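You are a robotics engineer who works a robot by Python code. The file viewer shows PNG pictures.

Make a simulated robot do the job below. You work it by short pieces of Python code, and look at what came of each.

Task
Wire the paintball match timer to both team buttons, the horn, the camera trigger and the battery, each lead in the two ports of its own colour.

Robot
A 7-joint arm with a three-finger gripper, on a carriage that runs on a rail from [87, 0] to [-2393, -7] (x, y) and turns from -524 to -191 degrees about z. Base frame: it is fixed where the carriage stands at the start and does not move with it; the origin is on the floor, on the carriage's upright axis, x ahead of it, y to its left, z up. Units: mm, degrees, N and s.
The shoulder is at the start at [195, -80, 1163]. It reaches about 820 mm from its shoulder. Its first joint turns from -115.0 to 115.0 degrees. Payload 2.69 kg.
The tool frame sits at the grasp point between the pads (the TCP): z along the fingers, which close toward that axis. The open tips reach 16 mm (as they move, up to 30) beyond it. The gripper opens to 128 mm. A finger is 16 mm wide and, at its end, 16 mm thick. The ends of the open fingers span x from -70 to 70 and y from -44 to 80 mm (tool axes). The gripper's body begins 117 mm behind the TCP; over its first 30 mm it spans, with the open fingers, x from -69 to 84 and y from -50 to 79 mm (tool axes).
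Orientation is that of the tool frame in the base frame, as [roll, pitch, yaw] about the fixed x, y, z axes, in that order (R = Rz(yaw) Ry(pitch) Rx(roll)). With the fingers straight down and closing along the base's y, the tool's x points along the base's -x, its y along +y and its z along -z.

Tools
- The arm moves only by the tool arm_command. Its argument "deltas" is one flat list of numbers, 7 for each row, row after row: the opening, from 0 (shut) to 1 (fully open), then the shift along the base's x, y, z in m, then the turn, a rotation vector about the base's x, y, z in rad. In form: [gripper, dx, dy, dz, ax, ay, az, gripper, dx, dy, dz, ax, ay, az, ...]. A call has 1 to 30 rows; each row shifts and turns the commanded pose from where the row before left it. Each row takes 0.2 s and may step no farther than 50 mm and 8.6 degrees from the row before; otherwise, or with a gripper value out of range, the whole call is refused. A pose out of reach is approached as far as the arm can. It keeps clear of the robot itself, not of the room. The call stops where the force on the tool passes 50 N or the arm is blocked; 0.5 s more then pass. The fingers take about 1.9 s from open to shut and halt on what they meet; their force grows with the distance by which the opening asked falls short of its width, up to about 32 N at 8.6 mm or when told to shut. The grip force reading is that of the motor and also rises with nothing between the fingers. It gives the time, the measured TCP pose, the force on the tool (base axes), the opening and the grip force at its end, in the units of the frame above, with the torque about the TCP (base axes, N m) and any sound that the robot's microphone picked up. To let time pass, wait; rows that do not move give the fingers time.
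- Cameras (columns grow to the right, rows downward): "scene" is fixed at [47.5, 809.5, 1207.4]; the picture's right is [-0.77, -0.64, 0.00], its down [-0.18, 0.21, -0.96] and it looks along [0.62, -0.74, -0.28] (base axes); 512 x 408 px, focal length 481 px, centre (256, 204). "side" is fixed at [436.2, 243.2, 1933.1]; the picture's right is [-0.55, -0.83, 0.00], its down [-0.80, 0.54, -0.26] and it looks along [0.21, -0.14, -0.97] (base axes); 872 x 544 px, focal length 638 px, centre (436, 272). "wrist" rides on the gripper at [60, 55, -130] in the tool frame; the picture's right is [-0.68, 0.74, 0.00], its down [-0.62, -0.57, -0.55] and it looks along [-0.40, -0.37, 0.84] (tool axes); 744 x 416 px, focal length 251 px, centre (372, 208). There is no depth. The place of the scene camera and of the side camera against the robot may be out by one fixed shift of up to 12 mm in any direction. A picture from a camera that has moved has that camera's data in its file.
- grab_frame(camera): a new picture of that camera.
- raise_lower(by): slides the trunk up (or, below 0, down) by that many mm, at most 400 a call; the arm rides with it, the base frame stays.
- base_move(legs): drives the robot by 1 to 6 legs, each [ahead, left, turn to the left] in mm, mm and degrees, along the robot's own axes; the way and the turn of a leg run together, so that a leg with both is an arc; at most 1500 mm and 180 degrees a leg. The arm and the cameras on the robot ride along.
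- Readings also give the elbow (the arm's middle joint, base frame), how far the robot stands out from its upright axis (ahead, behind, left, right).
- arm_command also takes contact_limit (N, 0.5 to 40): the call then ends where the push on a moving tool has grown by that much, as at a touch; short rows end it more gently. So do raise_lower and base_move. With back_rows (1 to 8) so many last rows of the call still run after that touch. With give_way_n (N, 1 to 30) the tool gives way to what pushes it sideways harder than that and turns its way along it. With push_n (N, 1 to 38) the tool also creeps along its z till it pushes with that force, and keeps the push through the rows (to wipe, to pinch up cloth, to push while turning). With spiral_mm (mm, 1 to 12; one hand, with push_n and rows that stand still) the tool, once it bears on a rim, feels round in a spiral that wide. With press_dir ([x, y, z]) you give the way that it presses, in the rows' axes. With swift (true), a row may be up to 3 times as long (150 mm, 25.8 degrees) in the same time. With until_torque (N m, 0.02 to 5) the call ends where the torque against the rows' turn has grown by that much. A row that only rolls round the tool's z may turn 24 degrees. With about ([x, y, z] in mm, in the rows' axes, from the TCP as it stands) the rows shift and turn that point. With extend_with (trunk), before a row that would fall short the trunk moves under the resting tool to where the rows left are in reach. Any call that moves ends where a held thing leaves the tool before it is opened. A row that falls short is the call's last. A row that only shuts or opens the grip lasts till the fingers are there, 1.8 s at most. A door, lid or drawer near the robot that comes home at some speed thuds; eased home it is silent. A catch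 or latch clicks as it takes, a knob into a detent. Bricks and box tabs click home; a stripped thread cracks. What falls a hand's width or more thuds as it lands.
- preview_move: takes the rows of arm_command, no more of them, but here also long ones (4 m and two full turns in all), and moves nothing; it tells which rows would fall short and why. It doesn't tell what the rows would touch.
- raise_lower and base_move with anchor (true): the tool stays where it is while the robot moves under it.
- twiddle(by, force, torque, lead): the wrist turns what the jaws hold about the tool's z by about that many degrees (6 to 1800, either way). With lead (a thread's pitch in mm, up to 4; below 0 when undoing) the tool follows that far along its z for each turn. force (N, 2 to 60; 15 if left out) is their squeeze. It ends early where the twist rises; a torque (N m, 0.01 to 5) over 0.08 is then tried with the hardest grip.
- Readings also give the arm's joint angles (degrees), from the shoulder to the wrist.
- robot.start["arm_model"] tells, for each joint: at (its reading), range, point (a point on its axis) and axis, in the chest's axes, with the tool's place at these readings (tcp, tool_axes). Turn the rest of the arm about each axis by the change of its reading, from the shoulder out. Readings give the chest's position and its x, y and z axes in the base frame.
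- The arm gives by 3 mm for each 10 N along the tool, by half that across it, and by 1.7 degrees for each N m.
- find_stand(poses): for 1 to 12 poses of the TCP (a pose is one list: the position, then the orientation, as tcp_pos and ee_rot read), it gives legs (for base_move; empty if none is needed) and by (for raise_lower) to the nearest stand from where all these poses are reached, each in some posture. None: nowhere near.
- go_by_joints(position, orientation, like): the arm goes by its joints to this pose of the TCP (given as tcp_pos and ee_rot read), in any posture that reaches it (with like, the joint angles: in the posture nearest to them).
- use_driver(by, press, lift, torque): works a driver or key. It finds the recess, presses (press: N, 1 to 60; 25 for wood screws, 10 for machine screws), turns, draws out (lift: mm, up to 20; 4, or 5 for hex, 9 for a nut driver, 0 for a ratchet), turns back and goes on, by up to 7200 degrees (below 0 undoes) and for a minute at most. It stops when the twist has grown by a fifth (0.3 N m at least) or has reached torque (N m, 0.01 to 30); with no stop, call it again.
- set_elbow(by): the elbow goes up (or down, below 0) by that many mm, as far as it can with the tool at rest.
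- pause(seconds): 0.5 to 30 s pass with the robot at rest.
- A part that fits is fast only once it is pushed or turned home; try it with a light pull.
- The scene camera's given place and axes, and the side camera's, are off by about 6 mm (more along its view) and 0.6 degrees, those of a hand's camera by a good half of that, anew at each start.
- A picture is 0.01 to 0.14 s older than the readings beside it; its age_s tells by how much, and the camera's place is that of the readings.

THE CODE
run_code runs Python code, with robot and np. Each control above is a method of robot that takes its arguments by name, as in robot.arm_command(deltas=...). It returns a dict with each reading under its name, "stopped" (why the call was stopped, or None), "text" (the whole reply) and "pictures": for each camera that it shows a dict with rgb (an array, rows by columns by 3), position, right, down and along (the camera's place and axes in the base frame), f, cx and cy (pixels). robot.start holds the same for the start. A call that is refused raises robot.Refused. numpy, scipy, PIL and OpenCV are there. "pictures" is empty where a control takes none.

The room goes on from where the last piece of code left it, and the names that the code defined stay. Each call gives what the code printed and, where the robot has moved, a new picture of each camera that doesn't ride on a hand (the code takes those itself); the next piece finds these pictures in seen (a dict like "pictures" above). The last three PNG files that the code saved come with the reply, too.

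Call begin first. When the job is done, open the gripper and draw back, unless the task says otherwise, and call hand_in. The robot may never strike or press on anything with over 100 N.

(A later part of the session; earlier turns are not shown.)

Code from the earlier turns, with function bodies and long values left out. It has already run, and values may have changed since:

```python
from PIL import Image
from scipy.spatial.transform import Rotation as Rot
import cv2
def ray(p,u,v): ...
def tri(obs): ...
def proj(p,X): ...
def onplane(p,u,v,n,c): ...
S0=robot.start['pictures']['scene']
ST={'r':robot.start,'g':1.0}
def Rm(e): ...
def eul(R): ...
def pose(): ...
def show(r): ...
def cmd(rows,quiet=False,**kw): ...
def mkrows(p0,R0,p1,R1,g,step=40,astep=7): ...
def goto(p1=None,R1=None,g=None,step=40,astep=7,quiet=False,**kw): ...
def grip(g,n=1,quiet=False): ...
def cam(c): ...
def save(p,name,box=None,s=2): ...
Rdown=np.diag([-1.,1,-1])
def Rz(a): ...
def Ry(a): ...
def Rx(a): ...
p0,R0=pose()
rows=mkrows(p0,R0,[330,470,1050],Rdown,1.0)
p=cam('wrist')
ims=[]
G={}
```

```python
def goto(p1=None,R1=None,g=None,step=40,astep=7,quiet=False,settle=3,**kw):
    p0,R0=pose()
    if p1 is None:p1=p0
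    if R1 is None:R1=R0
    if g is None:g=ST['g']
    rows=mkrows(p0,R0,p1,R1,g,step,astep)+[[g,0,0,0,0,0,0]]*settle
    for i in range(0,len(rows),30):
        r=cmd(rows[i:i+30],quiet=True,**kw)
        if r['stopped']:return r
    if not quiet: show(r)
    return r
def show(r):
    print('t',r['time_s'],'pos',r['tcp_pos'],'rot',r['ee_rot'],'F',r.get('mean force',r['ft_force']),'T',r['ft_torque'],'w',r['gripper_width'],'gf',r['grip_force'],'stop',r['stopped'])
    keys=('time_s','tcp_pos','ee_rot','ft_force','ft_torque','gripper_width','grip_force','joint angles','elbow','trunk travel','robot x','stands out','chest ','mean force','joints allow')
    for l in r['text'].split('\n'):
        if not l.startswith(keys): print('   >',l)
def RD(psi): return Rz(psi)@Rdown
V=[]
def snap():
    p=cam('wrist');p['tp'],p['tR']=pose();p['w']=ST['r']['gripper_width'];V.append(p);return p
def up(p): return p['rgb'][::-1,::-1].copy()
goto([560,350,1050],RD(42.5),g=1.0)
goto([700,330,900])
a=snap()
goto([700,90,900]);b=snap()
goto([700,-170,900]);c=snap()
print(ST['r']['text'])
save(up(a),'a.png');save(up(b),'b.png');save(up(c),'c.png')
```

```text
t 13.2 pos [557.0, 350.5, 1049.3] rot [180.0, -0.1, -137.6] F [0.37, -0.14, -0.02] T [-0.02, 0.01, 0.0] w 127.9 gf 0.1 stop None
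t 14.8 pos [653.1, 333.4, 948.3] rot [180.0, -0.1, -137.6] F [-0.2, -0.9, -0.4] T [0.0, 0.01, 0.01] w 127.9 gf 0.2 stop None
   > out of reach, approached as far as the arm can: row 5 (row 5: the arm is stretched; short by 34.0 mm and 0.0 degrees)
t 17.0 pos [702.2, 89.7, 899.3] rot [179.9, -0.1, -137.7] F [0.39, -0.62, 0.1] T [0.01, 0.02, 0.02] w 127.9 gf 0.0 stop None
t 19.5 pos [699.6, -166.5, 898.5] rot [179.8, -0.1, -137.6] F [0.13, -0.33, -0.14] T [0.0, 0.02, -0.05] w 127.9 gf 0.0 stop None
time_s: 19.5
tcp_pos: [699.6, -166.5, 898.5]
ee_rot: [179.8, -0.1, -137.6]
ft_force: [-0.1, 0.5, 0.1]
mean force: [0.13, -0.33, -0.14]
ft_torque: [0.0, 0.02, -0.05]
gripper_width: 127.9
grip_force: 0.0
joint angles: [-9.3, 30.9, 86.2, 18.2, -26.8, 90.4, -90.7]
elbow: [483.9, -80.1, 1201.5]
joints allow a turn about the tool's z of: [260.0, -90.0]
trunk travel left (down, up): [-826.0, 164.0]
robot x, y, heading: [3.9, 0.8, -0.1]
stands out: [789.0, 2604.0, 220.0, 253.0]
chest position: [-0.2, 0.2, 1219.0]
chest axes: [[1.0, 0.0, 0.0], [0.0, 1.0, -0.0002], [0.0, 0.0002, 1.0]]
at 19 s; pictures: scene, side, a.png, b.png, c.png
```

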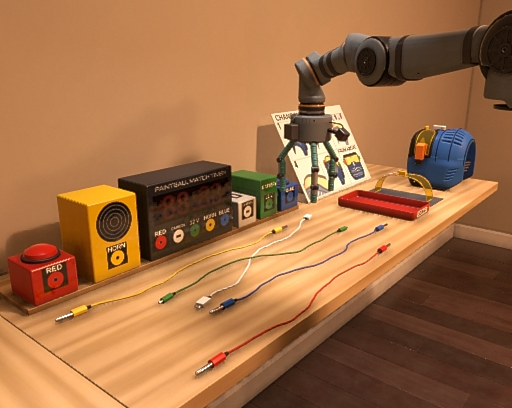

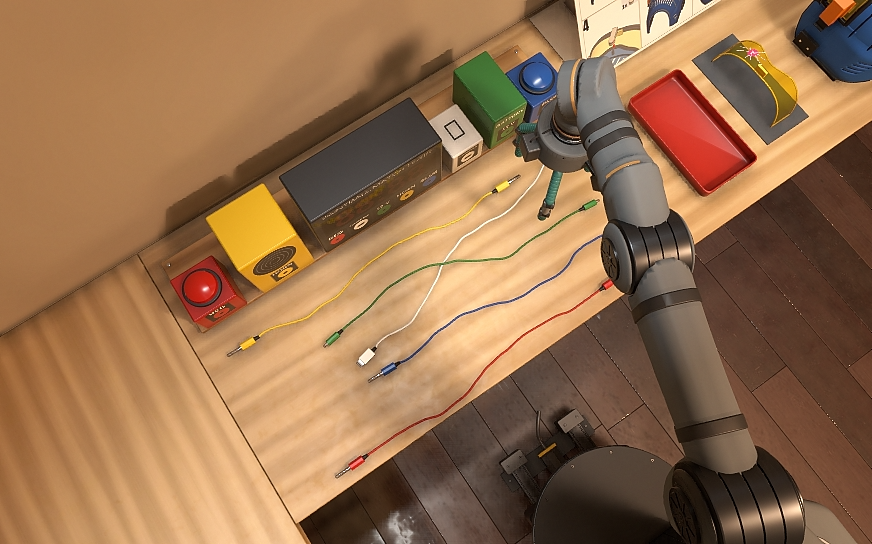

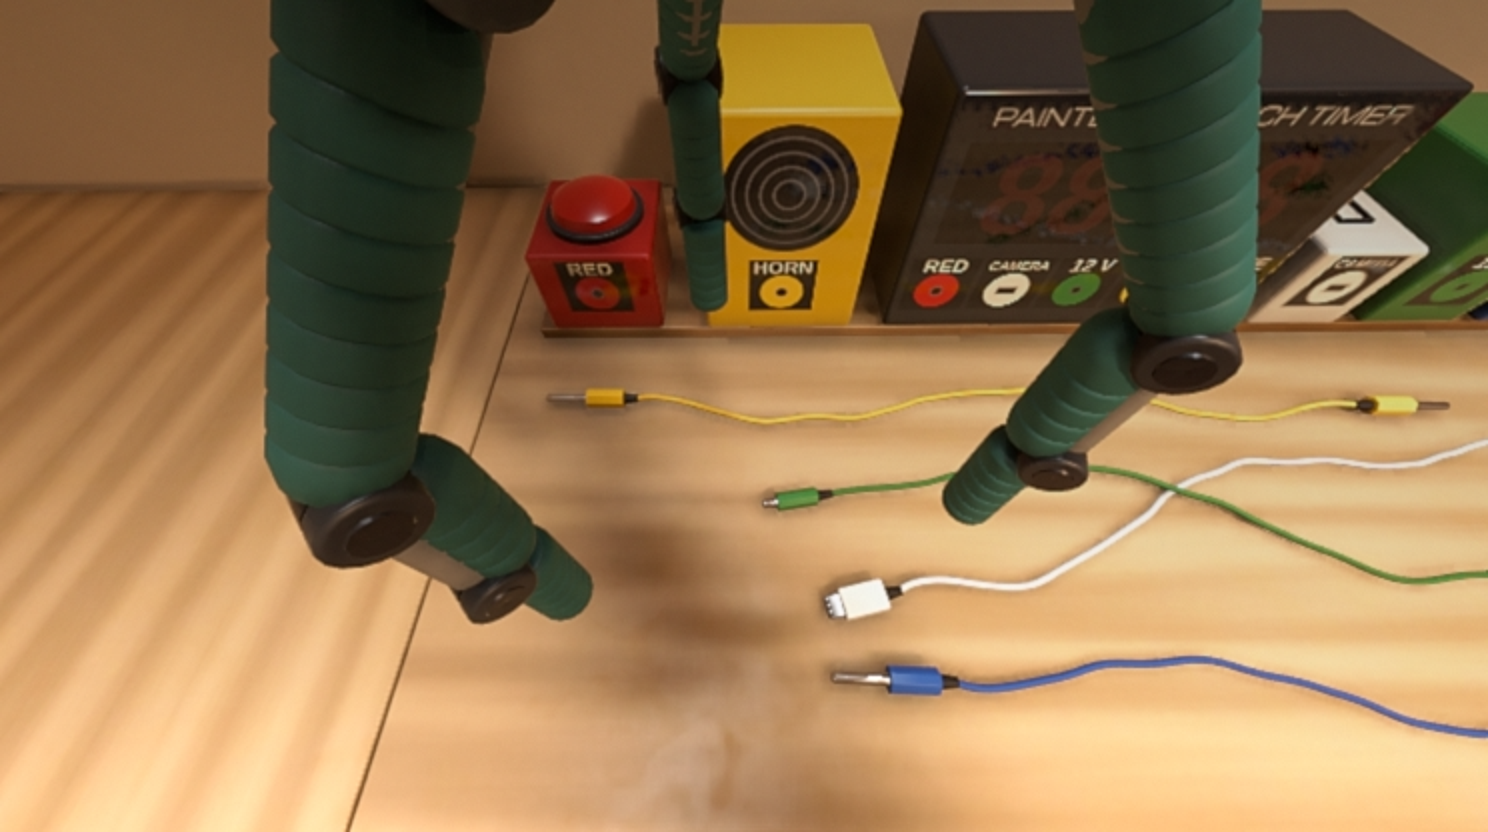

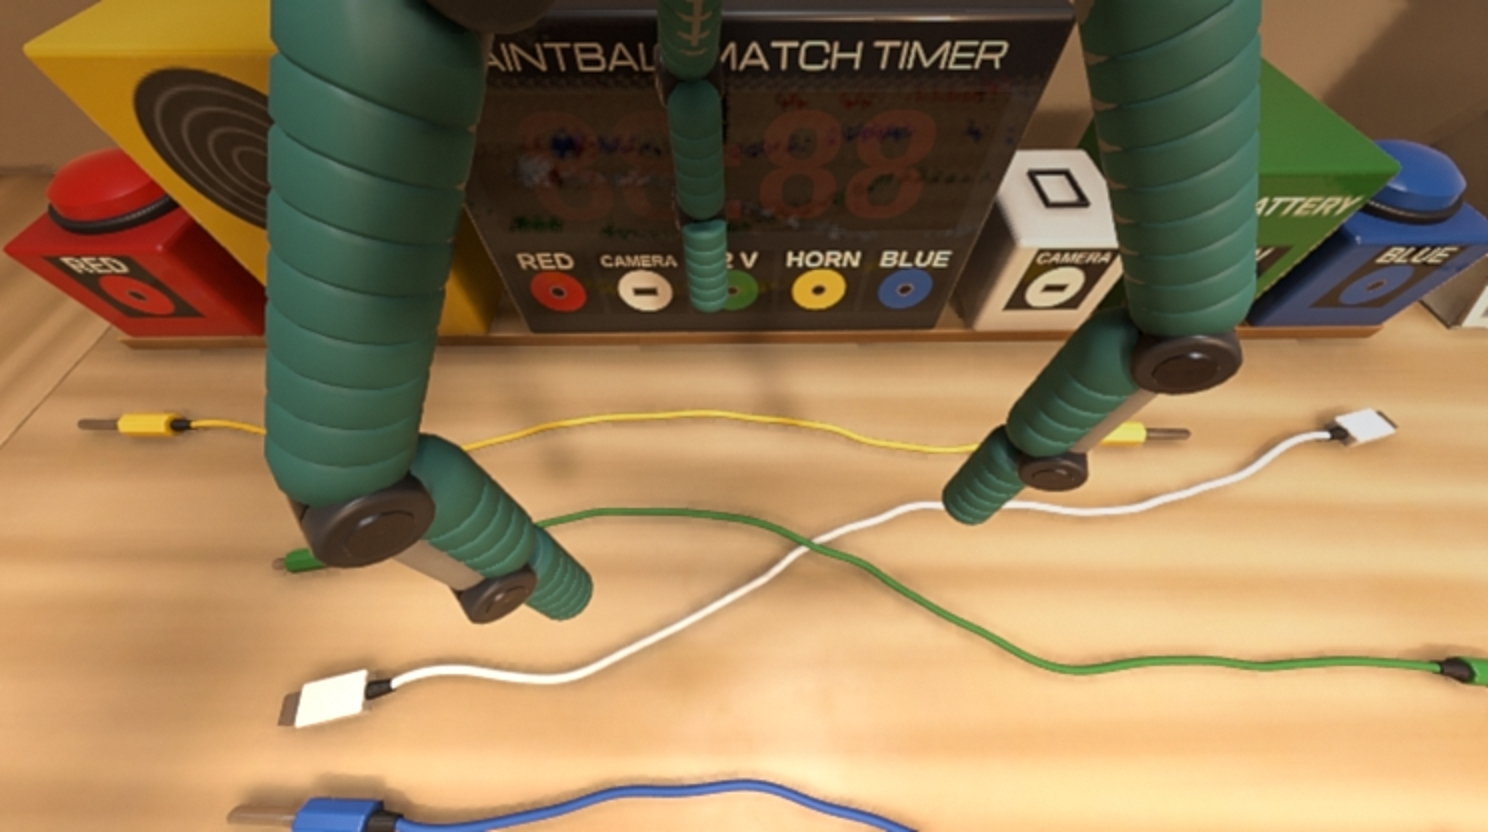

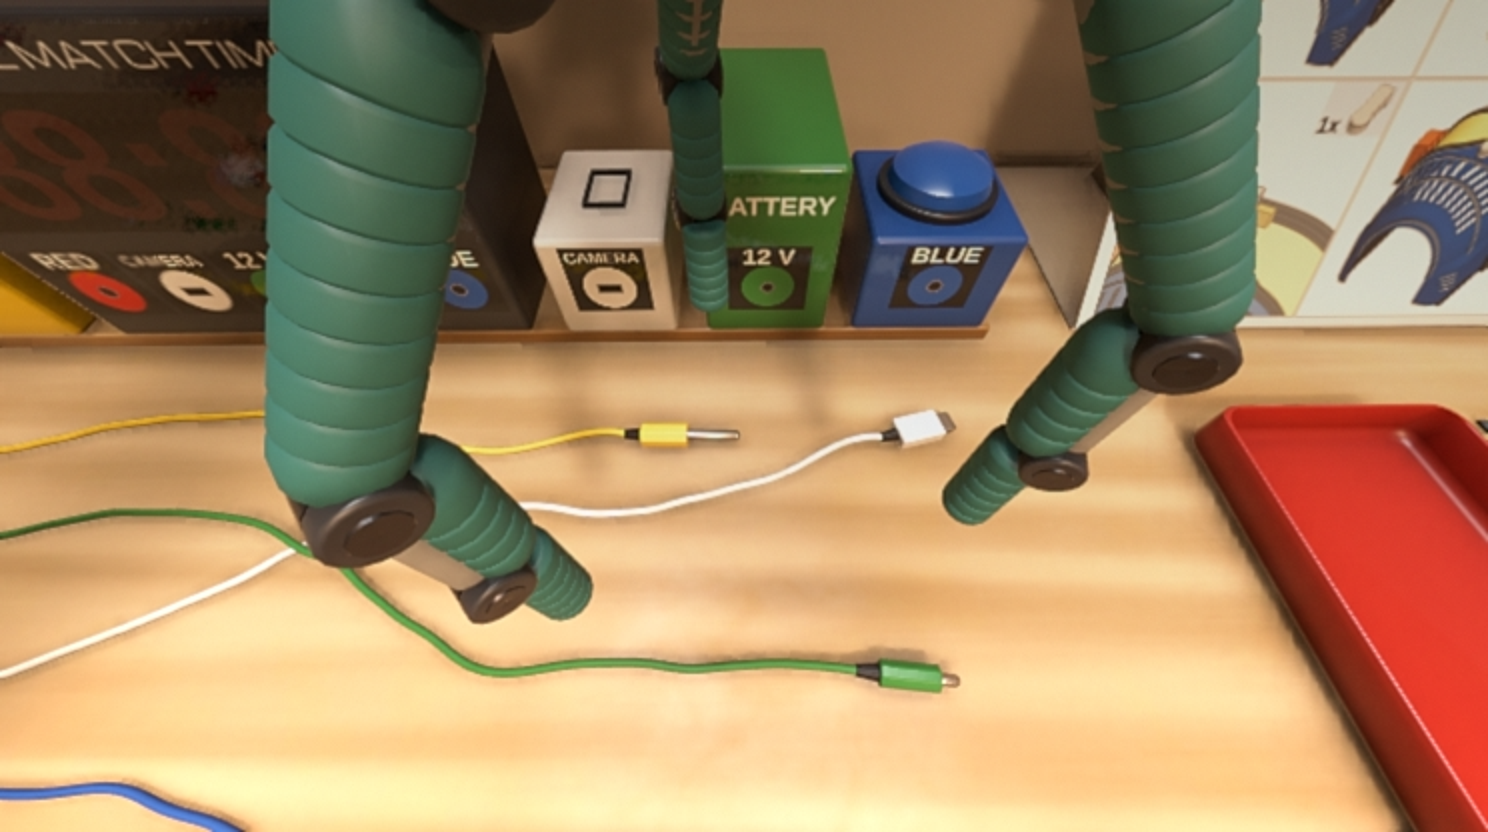

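```python
goto([540,0,980])
r=robot.base_move(legs=[[80,0,0]]);ST['r']=r;print(r['text'])
r=robot.raise_lower(by=-60,anchor=True);ST['r']=r;print(r['text'])
```

```text
t 21.6 pos [537.8, -5.5, 982.4] rot [179.9, 0.1, -137.8] F [-0.49, 0.12, 0.02] T [-0.01, -0.03, -0.01] w 127.9 gf 0.1 stop None
time_s: 23.0
tcp_pos: [617.2, -5.0, 982.6]
ee_rot: [179.9, -0.1, -137.6]
ft_force: [0.3, -0.1, 0.0]
ft_torque: [0.02, 0.03, 0.0]
gripper_width: 127.9
grip_force: 0.0
joint angles: [-89.3, 108.1, 64.7, 47.9, -22.6, 79.8, -83.9]
elbow: [402.0, 68.3, 1320.8]
trunk travel left (down, up): [-846.0, 144.0]
robot x, y, heading: [82.4, 1.1, -0.1]
stands out: [626.0, 2682.0, 231.0, 218.0]
chest position: [79.3, -0.4, 1229.5]
chest axes: [[1.0, 0.0, -0.0006], [0.0, 1.0, 0.0], [0.0006, 0.0, 1.0]]
time_s: 24.5
tcp_pos: [616.5, -4.8, 984.3]
ee_rot: [180.0, 0.0, -137.6]
ft_force: [-0.7, -0.8, -0.3]
ft_torque: [-0.04, 0.0, 0.01]
gripper_width: 127.9
grip_force: 0.0
joint angles: [-86.3, 105.4, 57.5, 48.6, -25.7, 87.9, -87.2]
elbow: [395.0, 69.5, 1292.8]
trunk travel left (down, up): [-786.0, 204.0]
robot x, y, heading: [82.8, 1.1, -0.1]
stands out: [625.0, 2682.0, 232.0, 218.0]
chest position: [78.3, -0.1, 1169.5]
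chest axes: [[1.0, 0.0, 0.0001], [0.0, 1.0, 0.0], [-0.0001, 0.0, 1.0]]
at 25 s; pictures: scene, side
```

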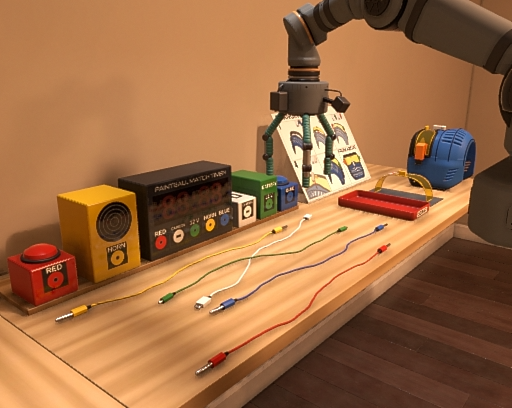

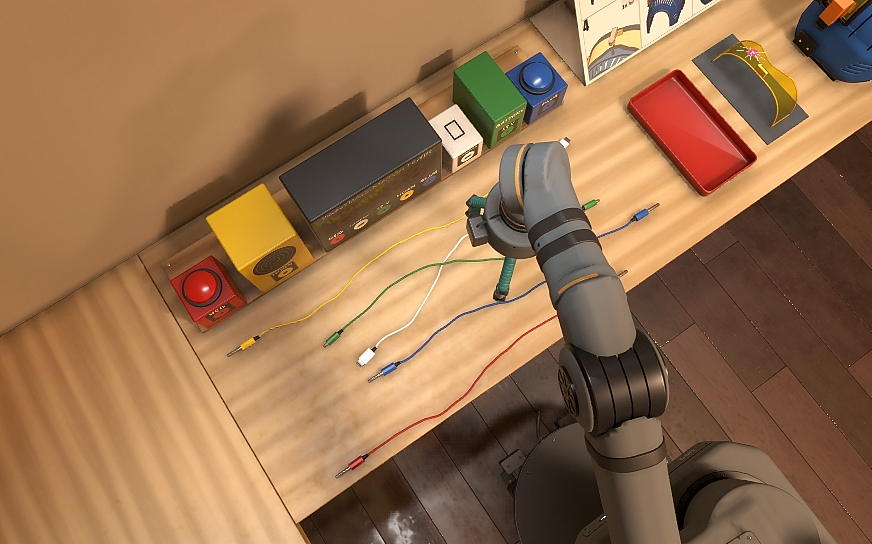

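```python
def RT(psi,pitch=0,roll=0): # pitch>0: fingers point forward (+x), roll>0: fingers point to +y
    return Rx(roll)@Ry(-pitch)@RD(psi)
def prev(p1,R1,g=None):
    p0,R0=pose();rows=mkrows(p0,R0,p1,R1,ST['g'] if g is None else g,step=100,astep=15)
    return robot.preview_move(deltas=[float(x) for x in np.array(rows).ravel()])['text']
V.clear()
views=[([700,100,900],RT(42.5)),([720,120,880],RT(0)),([730,60,880],RT(-30)),([720,100,890],RT(-75)),([720,100,890],RT(-10,25)),([730,100,880],RT(42.5,35)),([720,80,890],RT(90,20)),([720,60,890],RT(130,0))]
for p,R in views:
    goto(p,R,g=0.03);snap()
save(np.vstack([np.hstack([up(V[i]),up(V[i+1])]) for i in range(0,8,2)]),'a.png',s=1)
```

```text
t 26.3 pos [700.3, 104.6, 898.4] rot [180.0, 0.0, -137.4] F [0.59, 0.12, -0.34] T [-0.03, -0.02, 0.0] w 4.2 gf 0.0 stop None
t 28.5 pos [720.8, 114.3, 878.9] rot [179.7, -0.4, 179.7] F [-0.11, 0.07, 0.09] T [-0.01, 0.0, -0.03] w 4.2 gf 0.0 stop None
t 30.1 pos [729.7, 60.3, 882.1] rot [-179.7, 0.3, 150.4] F [-0.32, 0.05, 0.07] T [0.0, 0.0, 0.01] w 4.2 gf 0.1 stop None
t 32.2 pos [718.2, 101.4, 889.2] rot [-180.0, 0.3, 104.9] F [-0.23, -0.17, 0.03] T [0.01, 0.0, 0.02] w 4.2 gf 0.1 stop None
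t 35.5 pos [723.3, 99.4, 890.4] rot [174.5, 21.5, 160.8] F [-0.4, -0.5, 0.1] T [0.03, 0.01, 0.02] w 4.2 gf 0.1 stop stopped in row 11: the arm was blocked (arm near the robot's body); the commanded pose is now the measured one
   > stops so far: 1
   > stopped in row 11: the arm was blocked (arm near the robot's body); the commanded pose is now the measured one
t 37.9 pos [724.3, 99.3, 889.6] rot [175.3, 22.4, 163.1] F [0.8, -0.4, -0.1] T [0.03, 0.01, 0.02] w 4.2 gf 0.1 stop stopped in row 2: the arm was blocked (arm near the robot's body); the commanded pose is now the measured one
   > stops so far: 2
   > stopped in row 2: the arm was blocked (arm near the robot's body); the commanded pose is now the measured one
t 41.8 pos [719.4, 80.3, 889.7] rot [-160.0, 0.0, -90.0] F [-0.21, 0.24, 0.54] T [0.03, -0.06, 0.01] w 4.2 gf 0.1 stop None
   > stops so far: 2
t 44.0 pos [719.3, 59.9, 889.4] rot [179.9, -0.2, -50.0] F [-0.23, -0.12, 0.34] T [-0.02, -0.04, -0.02] w 4.2 gf 0.0 stop None
   > stops so far: 2
at 44 s; pictures: scene, side, a.png
```

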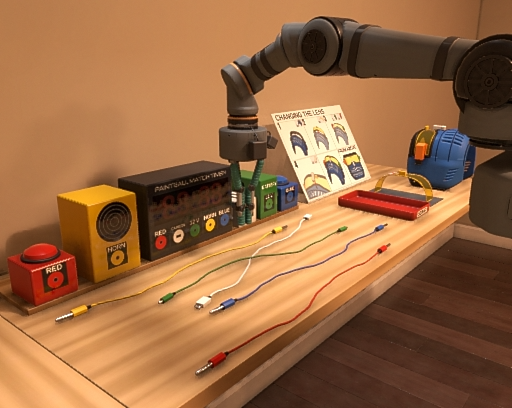

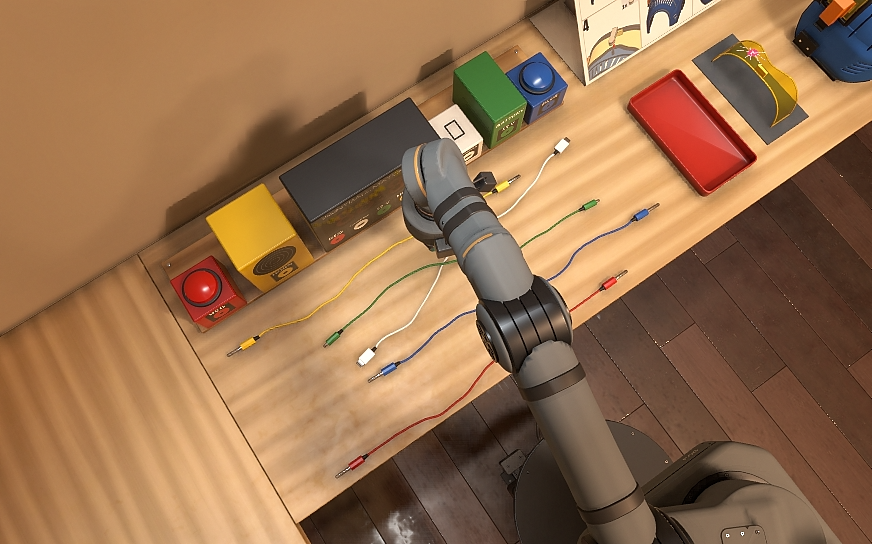

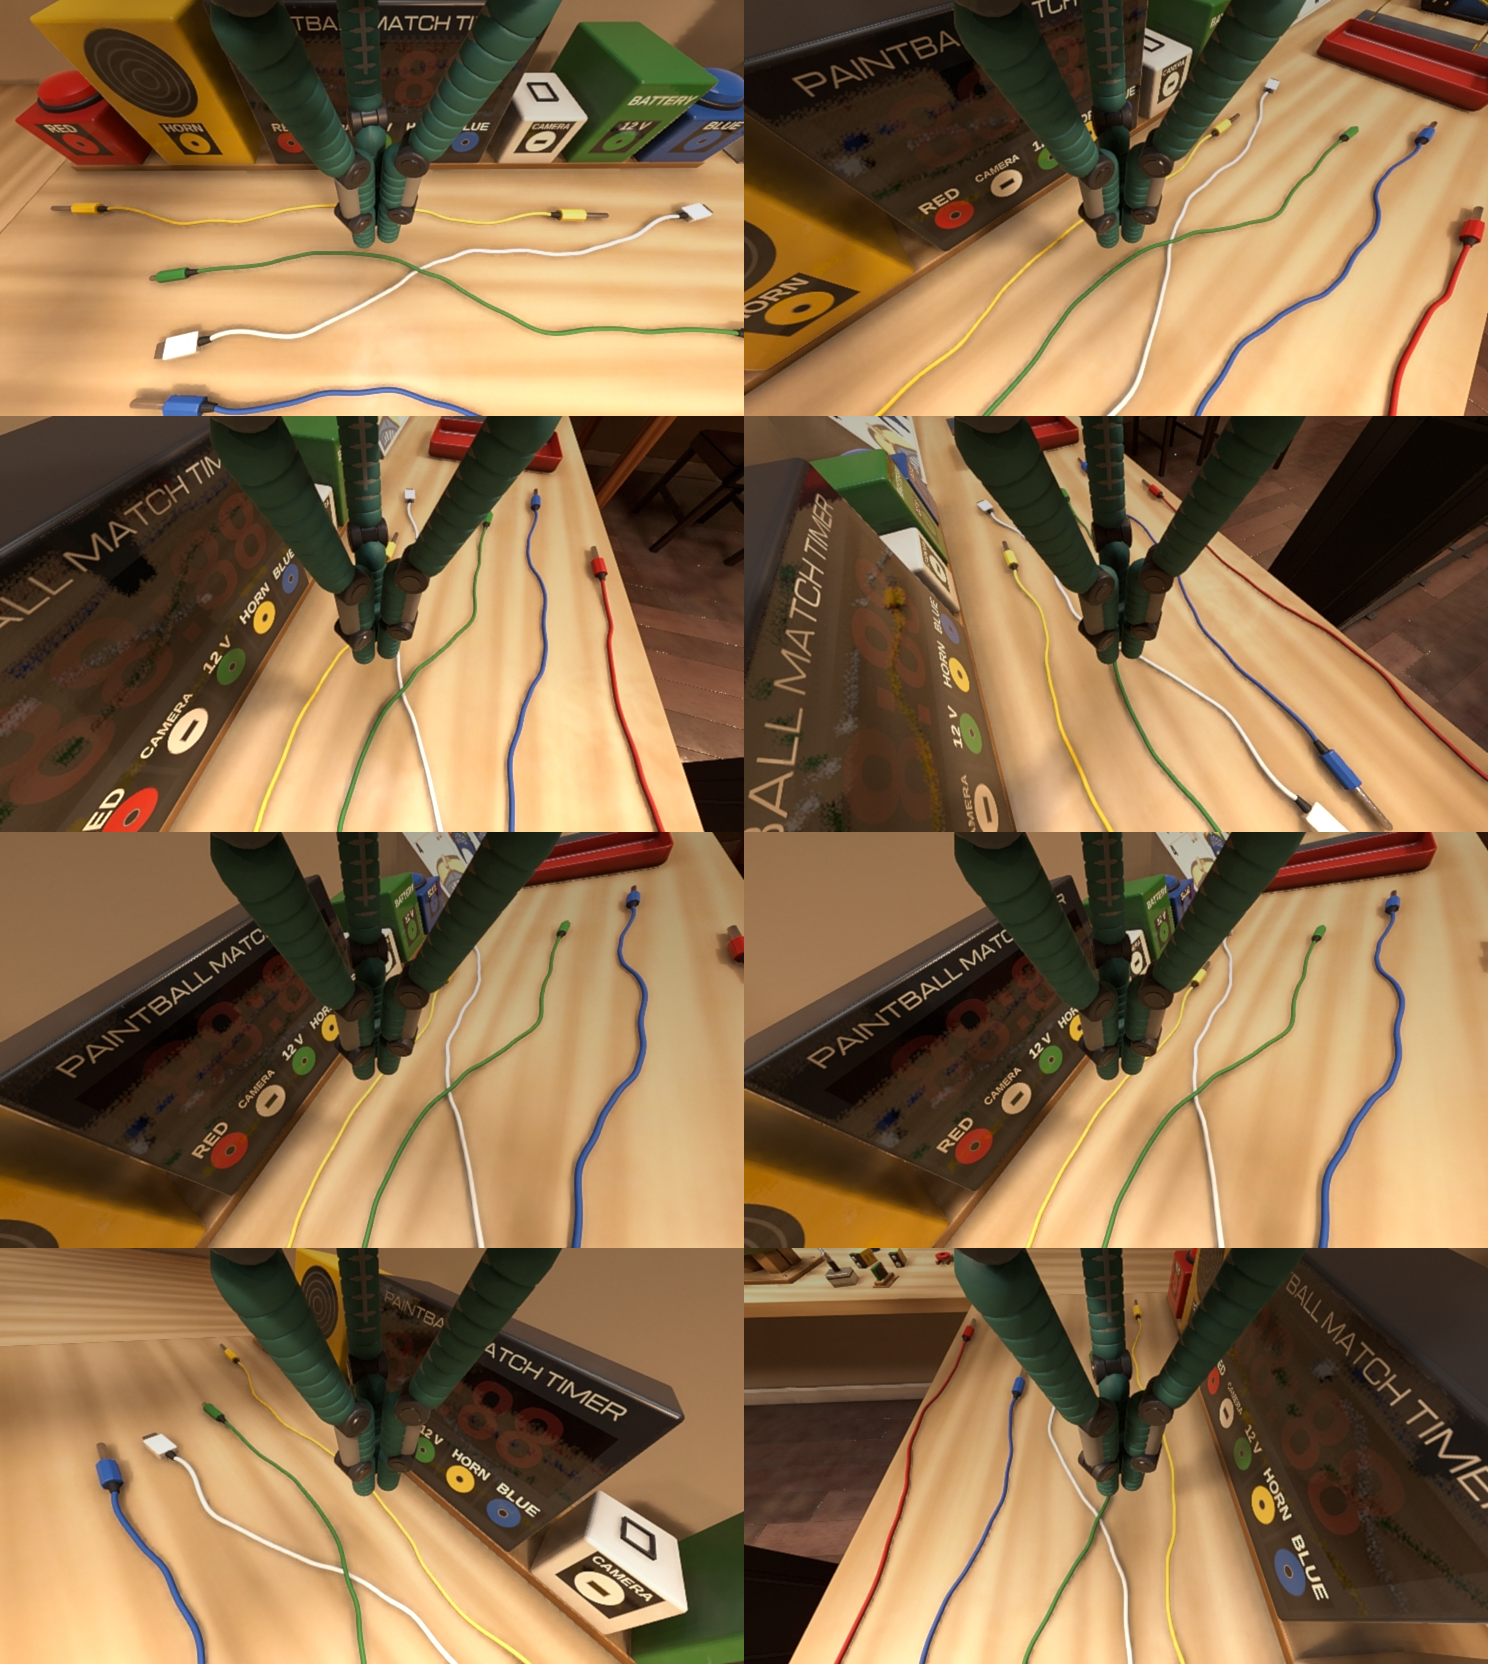

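```python
print(ST['r']['text'])
AM=robot.start['arm_model']
def fk(q,chest=None):
    R=np.eye(3);t=np.zeros(3);pts=[]
    for i in range(7):
        a=R@np.array(AM['axis'][i]);a/=np.linalg.norm(a);pt=R@np.array(AM['point'][i])+t
        pts.append(pt)
        Ri=Rot.from_rotvec(a*np.radians(q[i]-AM['at'][i])).as_matrix()
        R=Ri@R;t=Ri@(t-pt)+pt
    c=np.array(ST['r']['chest position'] if chest is None else chest)
    return R@np.array(AM['tcp'])+t+c,R@np.array(AM['tool_axes']).T,np.array(pts)+c
q=ST['r']['joint angles'];P,R,pts=fk(q);print(P,eul(R));print(pts)
class Stop(Exception):pass
def go(*a,**k):
    r=goto(*a,**k)
    if r['stopped'] or 'out of reach' in r['text']: raise Stop(r['text'])
    return r
```

```text
time_s: 44.0
tcp_pos: [719.3, 59.9, 889.4]
ee_rot: [179.9, -0.2, -50.0]
ft_force: [-0.1, -0.6, 0.2]
mean force: [-0.23, -0.12, 0.34]
ft_torque: [-0.02, -0.04, -0.02]
gripper_width: 4.2
grip_force: 0.0
joint angles: [-62.7, 71.5, 74.2, 38.4, -22.9, 79.7, -161.3]
elbow: [492.7, 97.9, 1228.3]
joints allow a turn about the tool's z of: [340.0, -10.0]
trunk travel left (down, up): [-799.0, 191.0]
robot x, y, heading: [82.8, 1.1, -0.1]
stands out: [711.0, 2682.0, 220.0, 218.0]
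chest position: [79.9, 0.2, 1181.6]
chest axes: [[1.0, 0.0, -0.0002], [0.0, 1.0, 0.0001], [0.0002, -0.0001, 1.0]]
stops so far: 2
[720.31  59.8  888.84] [179.83  -0.14 -50.07]
[[ 139.9     0.2  1081.6 ]
 [ 211.88  139.7  1161.6 ]
 [ 211.88  139.7  1181.6 ]
 [ 494.43   95.93 1226.03]
 [ 575.83   83.32 1229.79]
 [ 720.48   60.86 1168.84]
 [ 720.44   60.59 1098.84]]
at 44 s; pictures: none, as the robot has not moved
```

```python
PORT={'pRED':[829,436,840],'pHORN':[829,305,840],'tRED':[830,194.6,840],'tCAM':[830,144.5,840],'t12':[830,95.5,840],'tHORN':[830,46,840],'tBLUE':[830,-3,840],'pCAM':[830,-93,840],'pBAT':[830,-183.6,840],'pBLUE':[830,-280,840]}
PORT={k:np.array(v,float) for k,v in PORT.items()}
def projN(p,X):
    d=np.asarray(X,float)-p['position'];z=d@p['along']
    return np.stack([p['cx']+p['f']*(d@p['right'])/z,p['cy']+p['f']*(d@p['down'])/z],-1),z
def rect(p,C,ex,ey,hw,hh,res=0.25):
    xs=np.arange(-hw,hw+1e-6,res);ys=np.arange(-hh,hh+1e-6,res)
    X=np.array(C,float)+xs[None,:,None]*np.array(ex,float)+ys[:,None,None]*np.array(ey,float)
    uv,z=projN(p,X);uv=(uv-0.5).astype(np.float32);uv[z<=0]=-99
    return cv2.remap(p['rgb'],uv[...,0],uv[...,1],cv2.INTER_CUBIC)
rows=[]
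for p in V:
    rows.append(np.hstack([rect(p,PORT[k],[0,-1,0],[0,0,-1],25,25,0.3) for k in PORT]))
save(np.vstack(rows),'a.png',s=1)
for p in V[:3]:
    print(p['tR'].T@(p['position']-p['tp']),p['tR'].T@p['right'],p['tR'].T@p['down'],p['tR'].T@p['along'],p['f'])
```

```text
[  59.55   52.99 -129.4 ] [-0.68  0.74  0.  ] [-0.62 -0.57 -0.55] [-0.4  -0.37  0.84] 251.2
[  60.41   55.28 -131.19] [-0.68  0.74  0.  ] [-0.61 -0.56 -0.55] [-0.41 -0.37  0.83] 251.2
[  58.86   53.93 -131.09] [-0.68  0.74 -0.  ] [-0.62 -0.57 -0.55] [-0.4  -0.37  0.84] 251.2
at 44 s; pictures: a.png
```

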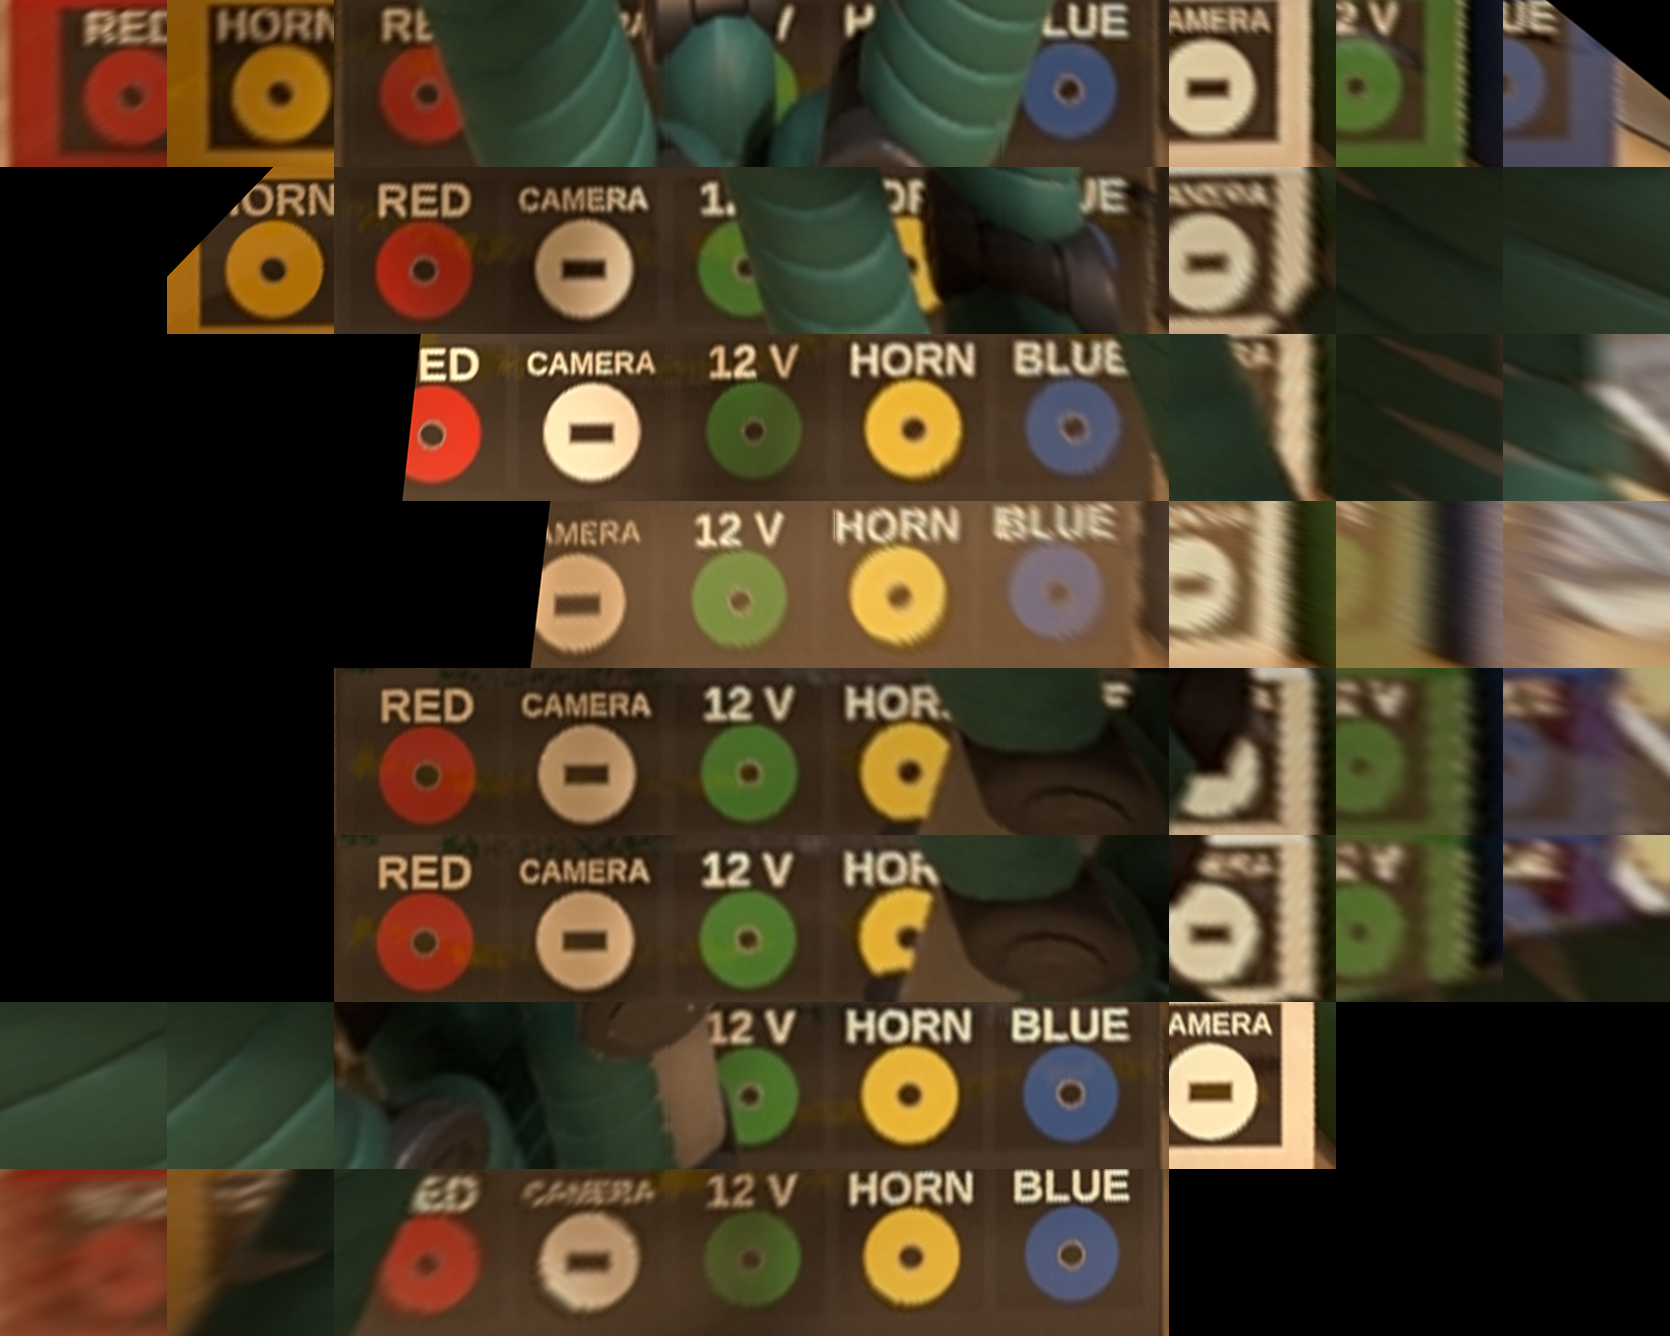

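```python
views=[([700,-150,890],RT(42.5)),([720,-230,885],RT(10,10)),([730,-260,880],RT(-20,12)),([710,-150,890],RT(90,10)),([700,0,885],RT(60,0,15)),([720,250,890],RT(42.5,10,10)),([720,330,890],RT(0,15,12)),([730,380,885],RT(-10,20,15)),([720,350,885],RT(80,20,15)),([700,250,900],RT(110,8,5))]
for p,R in views:
    t=prev(p,R)
    if 'every row' not in t: print('skip',p,t);continue
    go(p,R,g=0.8);snap();print(ST['r']['joint angles'])
save(np.vstack([np.hstack([rect(p,PORT[k],[0,-1,0],[0,0,-1],30,25,0.4) for k in PORT]) for p in V[8:]]),'a.png',s=1)
```

```text
t 47.3 pos [700.0, -149.9, 891.3] rot [179.9, 0.2, -137.5] F [0.14, 0.04, 0.2] T [-0.01, -0.01, 0.03] w 102.3 gf 0.1 stop None
   > stops so far: 2
[-45.7, 75.9, 77.4, 28.3, -25.7, 88.4, -98.7]
t 49.2 pos [717.2, -226.1, 882.9] rot [-178.2, 10.1, -169.7] F [0.2, -0.29, -0.05] T [0.01, 0.02, -0.02] w 102.3 gf 0.0 stop None
   > stops so far: 2
[-40.1, 78.8, 81.5, 20.1, -17.3, 83.4, -74.7]
t 51.0 pos [730.8, -261.4, 877.8] rot [175.9, 10.9, 159.4] F [0.11, -0.27, -0.21] T [0.01, 0.03, -0.01] w 102.3 gf 0.0 stop None
   > stops so far: 2
[-29.7, 70.1, 83.4, 17.2, -16.1, 83.8, -46.5]
t 54.9 pos [711.1, -151.0, 892.8] rot [-170.2, 0.2, -89.7] F [-0.05, 0.03, 0.09] T [0.0, 0.01, 0.02] w 102.3 gf 0.2 stop None
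   > stops so far: 2
[-55.1, 88.0, 72.8, 33.4, -15.9, 77.6, -147.2]
t 56.9 pos [703.4, 1.4, 883.2] rot [172.4, 12.8, -121.0] F [-0.01, 0.37, 0.19] T [-0.02, -0.02, 0.02] w 102.3 gf 0.0 stop None
   > stops so far: 2
[-55.8, 78.7, 75.1, 34.4, -13.2, 91.7, -113.9]
t 59.2 pos [719.1, 247.0, 889.2] rot [179.4, 14.1, -138.4] F [0.37, 0.27, -0.05] T [0.01, 0.02, -0.05] w 102.3 gf 0.1 stop None
   > stops so far: 2
[-85.7, 81.0, 76.2, 29.4, -11.1, 75.1, -61.6]
t 61.3 pos [719.7, 331.0, 892.5] rot [167.3, 14.6, 176.8] F [-0.04, 0.15, -0.07] T [0.0, -0.02, 0.02] w 102.3 gf 0.2 stop None
   > stops so far: 2
[-90.8, 77.9, 78.9, 24.2, -9.8, 70.3, -8.6]
t 62.5 pos [725.5, 380.0, 883.7] rot [161.3, 16.4, 164.5] F [0.52, 0.34, 0.22] T [0.0, 0.01, 0.01] w 102.3 gf 0.2 stop None
   > stops so far: 2
[-93.5, 76.0, 82.7, 20.1, -8.2, 63.0, 9.5]
t 65.8 pos [722.7, 350.9, 886.2] rot [-162.6, 18.2, -100.0] F [-0.16, -0.34, -0.05] T [0.01, 0.0, 0.01] w 102.3 gf 0.1 stop None
   > stops so far: 2
[-97.0, 82.8, 79.7, 26.9, -4.7, 59.1, -84.3]
t 67.7 pos [699.7, 249.3, 901.5] rot [-171.1, 1.9, -70.2] F [0.07, -0.07, -0.03] T [-0.02, 0.0, 0.03] w 102.3 gf 0.0 stop None
   > stops so far: 2
[-84.7, 77.0, 70.1, 39.2, -16.2, 73.6, -124.2]
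at 68 s; pictures: scene, side, a.png
```

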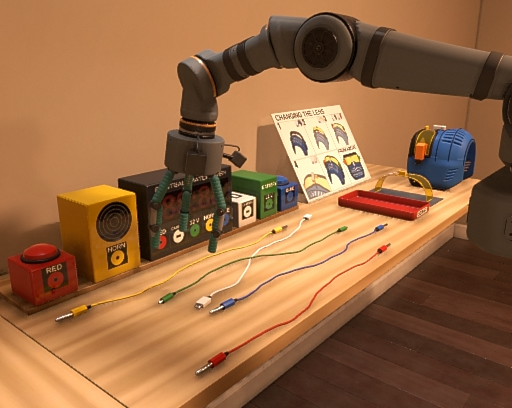

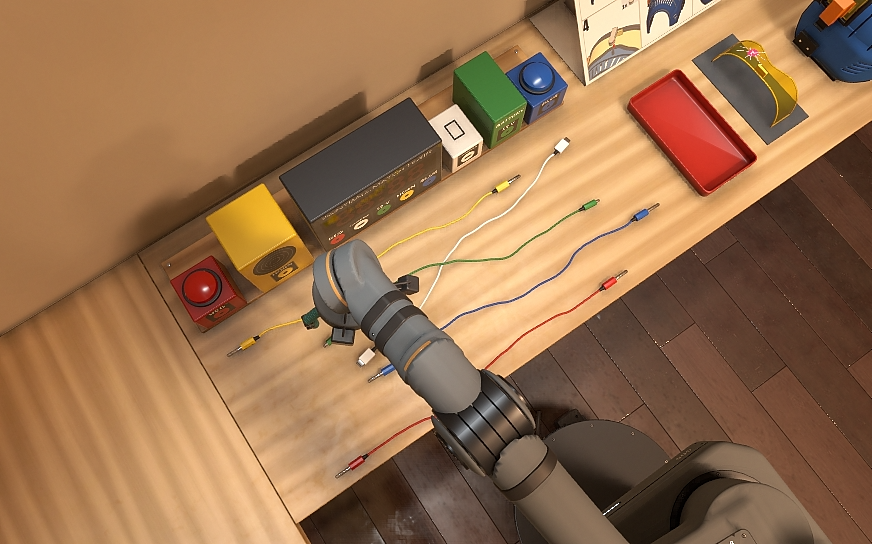

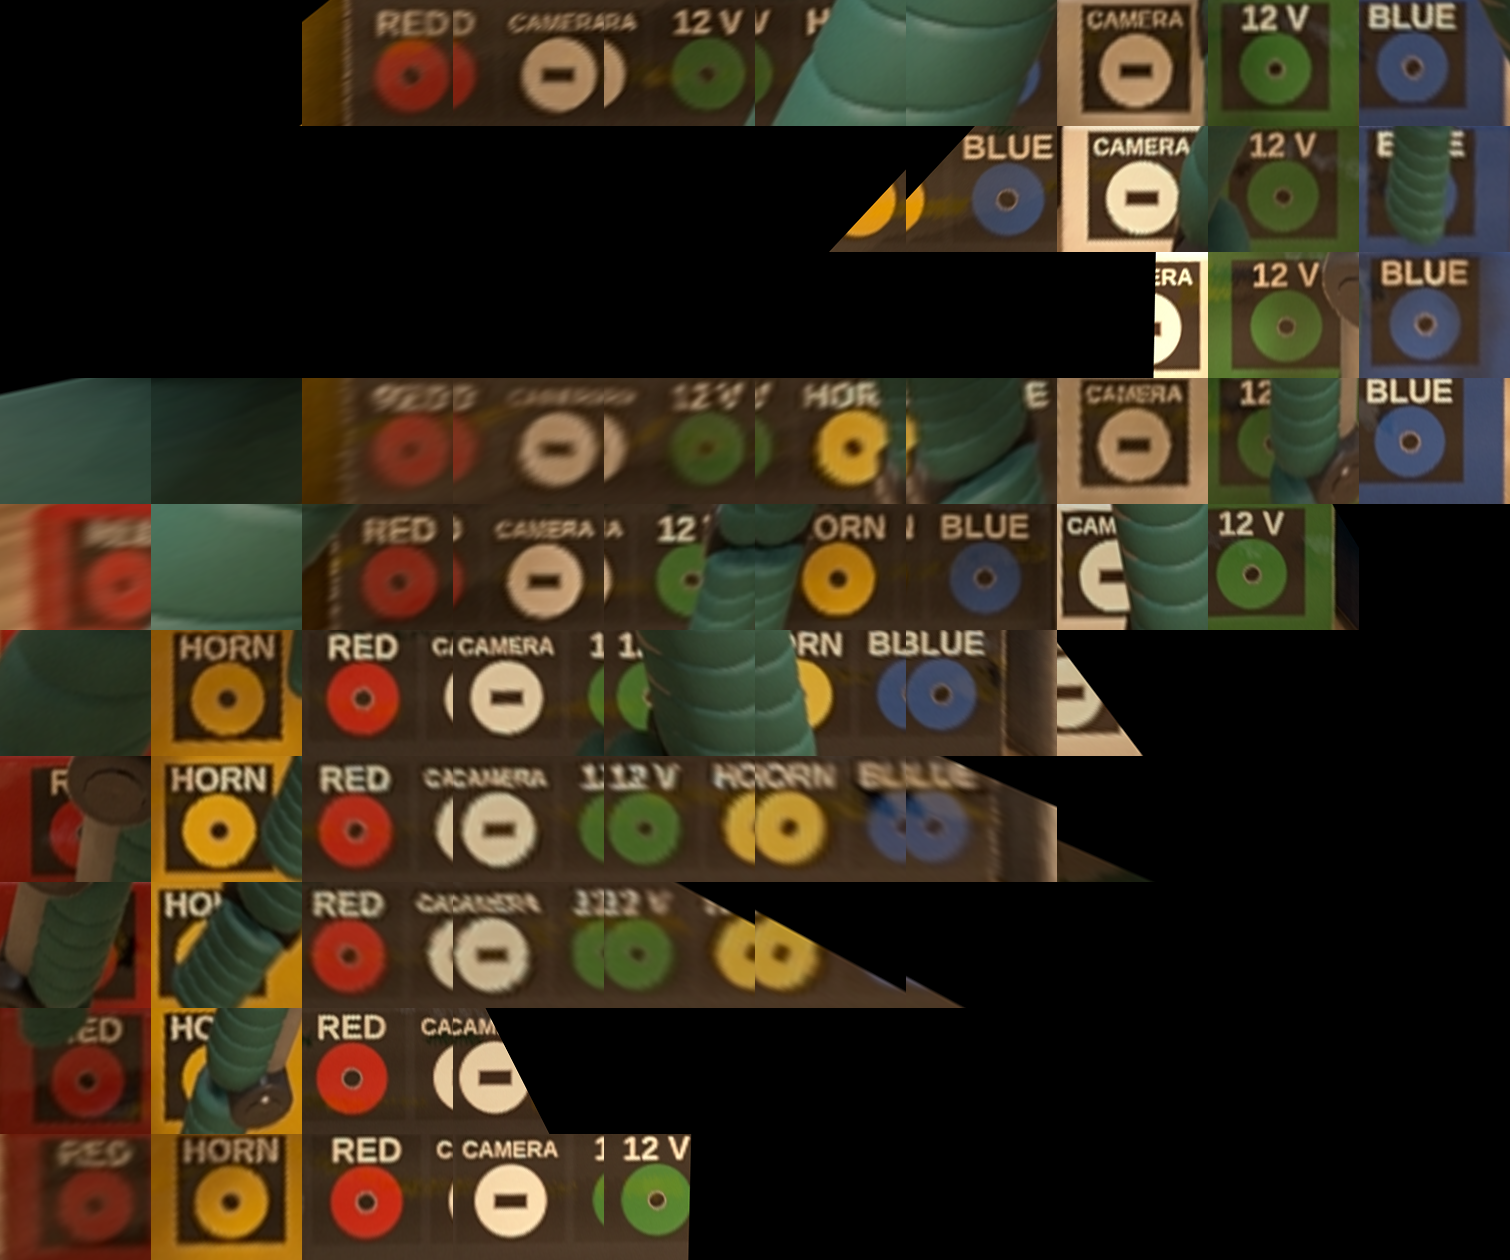

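```python
from scipy.optimize import least_squares
from scipy.ndimage import map_coordinates,gaussian_filter
def findring(p,C,R0=14.5,srch=14,res=0.25):
    hw=R0+srch+3
    im=rect(p,C,[0,-1,0],[0,0,-1],hw,hw,res).astype(np.float32)
    n=im.shape[0];c0=(n-1)/2
    g=gaussian_filter(im,(2,2,0))
    th=np.linspace(0,2*np.pi,72,endpoint=False)
    gx=np.gradient(g,axis=1);gy=np.gradient(g,axis=0)
    # coarse: sum of colour steps across the circle
    k=int(R0/res+8);kx=np.zeros((2*k+1,2*k+1),np.float32);ky=kx.copy()
    yy,xx=np.mgrid[-k:k+1,-k:k+1];rr=np.hypot(xx,yy)+1e-6;w=np.exp(-((rr-R0/res)/2.)**2)
    kx=(w*xx/rr).astype(np.float32);ky=(w*yy/rr).astype(np.float32)
    sc=np.linalg.norm(cv2.filter2D(gx,-1,kx)+cv2.filter2D(gy,-1,ky),axis=2)
    m=int(srch/res);ci=int(c0);sub=sc[ci-m:ci+m+1,ci-m:ci+m+1];iy,ix=np.unravel_index(sub.argmax(),sub.shape)
    cx,cy=ci-m+ix,ci-m+iy
    rs=np.arange(R0-2.5,R0+2.5,0.05)/res
    X=cx+np.cos(th)[:,None]*rs;Y=cy+np.sin(th)[:,None]*rs
    pr=np.stack([map_coordinates(g[...,c],[Y,X],order=1) for c in range(3)],-1)
    d=np.gradient(pr,axis=1);col=np.median(pr[:,5]-pr[:,-5],axis=0);col/=np.linalg.norm(col)+1e-9
    e=-(d@col);e=gaussian_filter(e,(0,4));j=e.argmax(1);r=rs[j];st=e.max(1)
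    px=cx+np.cos(th)*r;py=cy+np.sin(th)*r
    def f(a): 
        t=np.arctan2(py-a[1],px-a[0]);return np.hypot(px-a[0],py-a[1])-a[2]-a[3]*np.cos(2*t)-a[4]*np.sin(2*t)
    s=least_squares(f,[cx,cy,R0/res,0,0],loss='cauchy',f_scale=1.0)
    inl=((np.abs(f(s.x))*res<0.5)&(st>0.3*np.median(st))).mean()
    P=np.array(C,float)+np.array([0,-(s.x[0]-c0)*res,-(s.x[1]-c0)*res])
    return P,inl,s.x[2]*res,np.hypot(*s.x[3:])*res
def collect():
    O=[]
    for i,p in enumerate(V):
        for k,C in PORT.items():
            uv,z=projN(p,C)
            if z<30 or not(15<uv[0]<729 and 15<uv[1]<401):continue
            d=C-p['position'];dist=np.linalg.norm(d)
            if d[0]/dist<0.3 or dist>430:continue
            P,inl,r,el=findring(p,C)
            if inl>0.8 and 13.3<r<15.3 and el<0.6: O.append((i,k,projN(p,P)[0],inl,r))
    return O
O=collect();print(len(O),np.median([o[4] for o in O]))
keys=list(PORT)
def camfix(p,h,src='cam'):
    if src=='cam':
        Rc=np.stack([p['right'],p['down'],p['along']],1);U,_,Vt=np.linalg.svd(Rc);Rc=U@Vt;pc=np.array(p['position'])
    else:
        Rc=p['tR']@RC0;pc=p['tp']+p['tR']@PC0
    R2=Rc@Rot.from_rotvec(np.radians(h[3:6])).as_matrix()
    q=dict(p);q.update(position=pc+Rc@h[:3],right=R2[:,0],down=R2[:,1],along=R2[:,2],f=251.2*(1+h[6]/100));return q
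RC0=Rot.from_matrix([p['tR'].T@np.stack([p['right'],p['down'],p['along']],1) for p in V]).mean().as_matrix()
PC0=np.mean([p['tR'].T@(p['position']-p['tp']) for p in V],0);print(PC0,np.std([p['tR'].T@(p['position']-p['tp']) for p in V],0))
def ba(O,src,usek=True):
    def f(x):
        h=x[:8];P=x[8:].reshape(-1,3);Q={i:camfix(V[i],h,src) for i in set(o[0] for o in O)};out=[]
        for i,k,uv,_,_ in O:
            u,z=projN(Q[i],P[keys.index(k)]);c=np.array([372,208.]);r2=((u-c)**2).sum()/251.2**2
            u=c+(u-c)*(1+h[7]/100*r2);out+=list(u-uv)
        out+=list(h[6:8]*(0.01 if usek else 1000))
        out+=list((P-np.array([PORT[k] for k in keys])).ravel()*1e-3)
        return np.array(out)
    s=least_squares(f,np.r_[np.zeros(8),np.array([PORT[k] for k in keys]).ravel()],loss='soft_l1',f_scale=0.5)
    return s,f(s.x)[:2*len(O)]
for src in('cam','tcp'):
  for uk in (True,False):
    s,res=ba(O,src,uk);print(src,uk,s.x[:8],'rms',res.std(),'med',np.median(abs(res)))
    if src=='cam':print(s.x[8:].reshape(-1,3))
print({k:sum(o[1]==k for o in O) for k in keys})
```

```text
62 14.401148870312609
[  59.39   54.57 -129.83] [0.87 1.06 0.88]
cam True [ 2.55 -1.43 -4.52  0.09 -0.26  0.22 -0.42 -0.07] rms 0.5938655555184854 med 0.3259305532702683
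[[ 836.02  437.67  829.55]
 [ 837.07  308.05  829.1 ]
 [ 837.62  197.33  828.9 ]
 [ 837.36  147.29  829.24]
 [ 837.32   97.53  829.4 ]
 [ 837.3    47.54  829.53]
 [ 836.17   -2.47  831.05]
 [ 837.15  -89.54  830.62]
 [ 838.36 -180.25  829.86]
 [ 836.75 -276.77  831.79]]
cam False [ 2.48 -1.7  -5.51  0.03 -0.25  0.22 -0.    0.  ] rms 0.5982448575295133 med 0.31817462345343017
[[ 835.84  437.53  829.65]
 [ 837.08  308.05  829.07]
 [ 837.68  197.33  828.81]
 [ 837.49  147.29  829.1 ]
 [ 837.43   97.52  829.28]
 [ 837.37   47.56  829.42]
 [ 836.23   -2.51  830.96]
 [ 837.21  -89.49  830.52]
 [ 838.26 -180.21  829.89]
 [ 836.79 -276.75  831.69]]
tcp True [ 2.1   0.09 -7.77  0.07 -0.19  0.36  0.08  0.02] rms 0.6007037940441139 med 0.34485825288868455
tcp False [ 2.13  0.13 -7.57  0.08 -0.19  0.36  0.    0.  ] rms 0.6011899157409336 med 0.3480470276514893
{'pRED': 2, 'pHORN': 5, 'tRED': 9, 'tCAM': 12, 't12': 8, 'tHORN': 6, 'tBLUE': 6, 'pCAM': 7, 'pBAT': 4, 'pBLUE': 3}
at 68 s; pictures: none, as the robot has not moved
```

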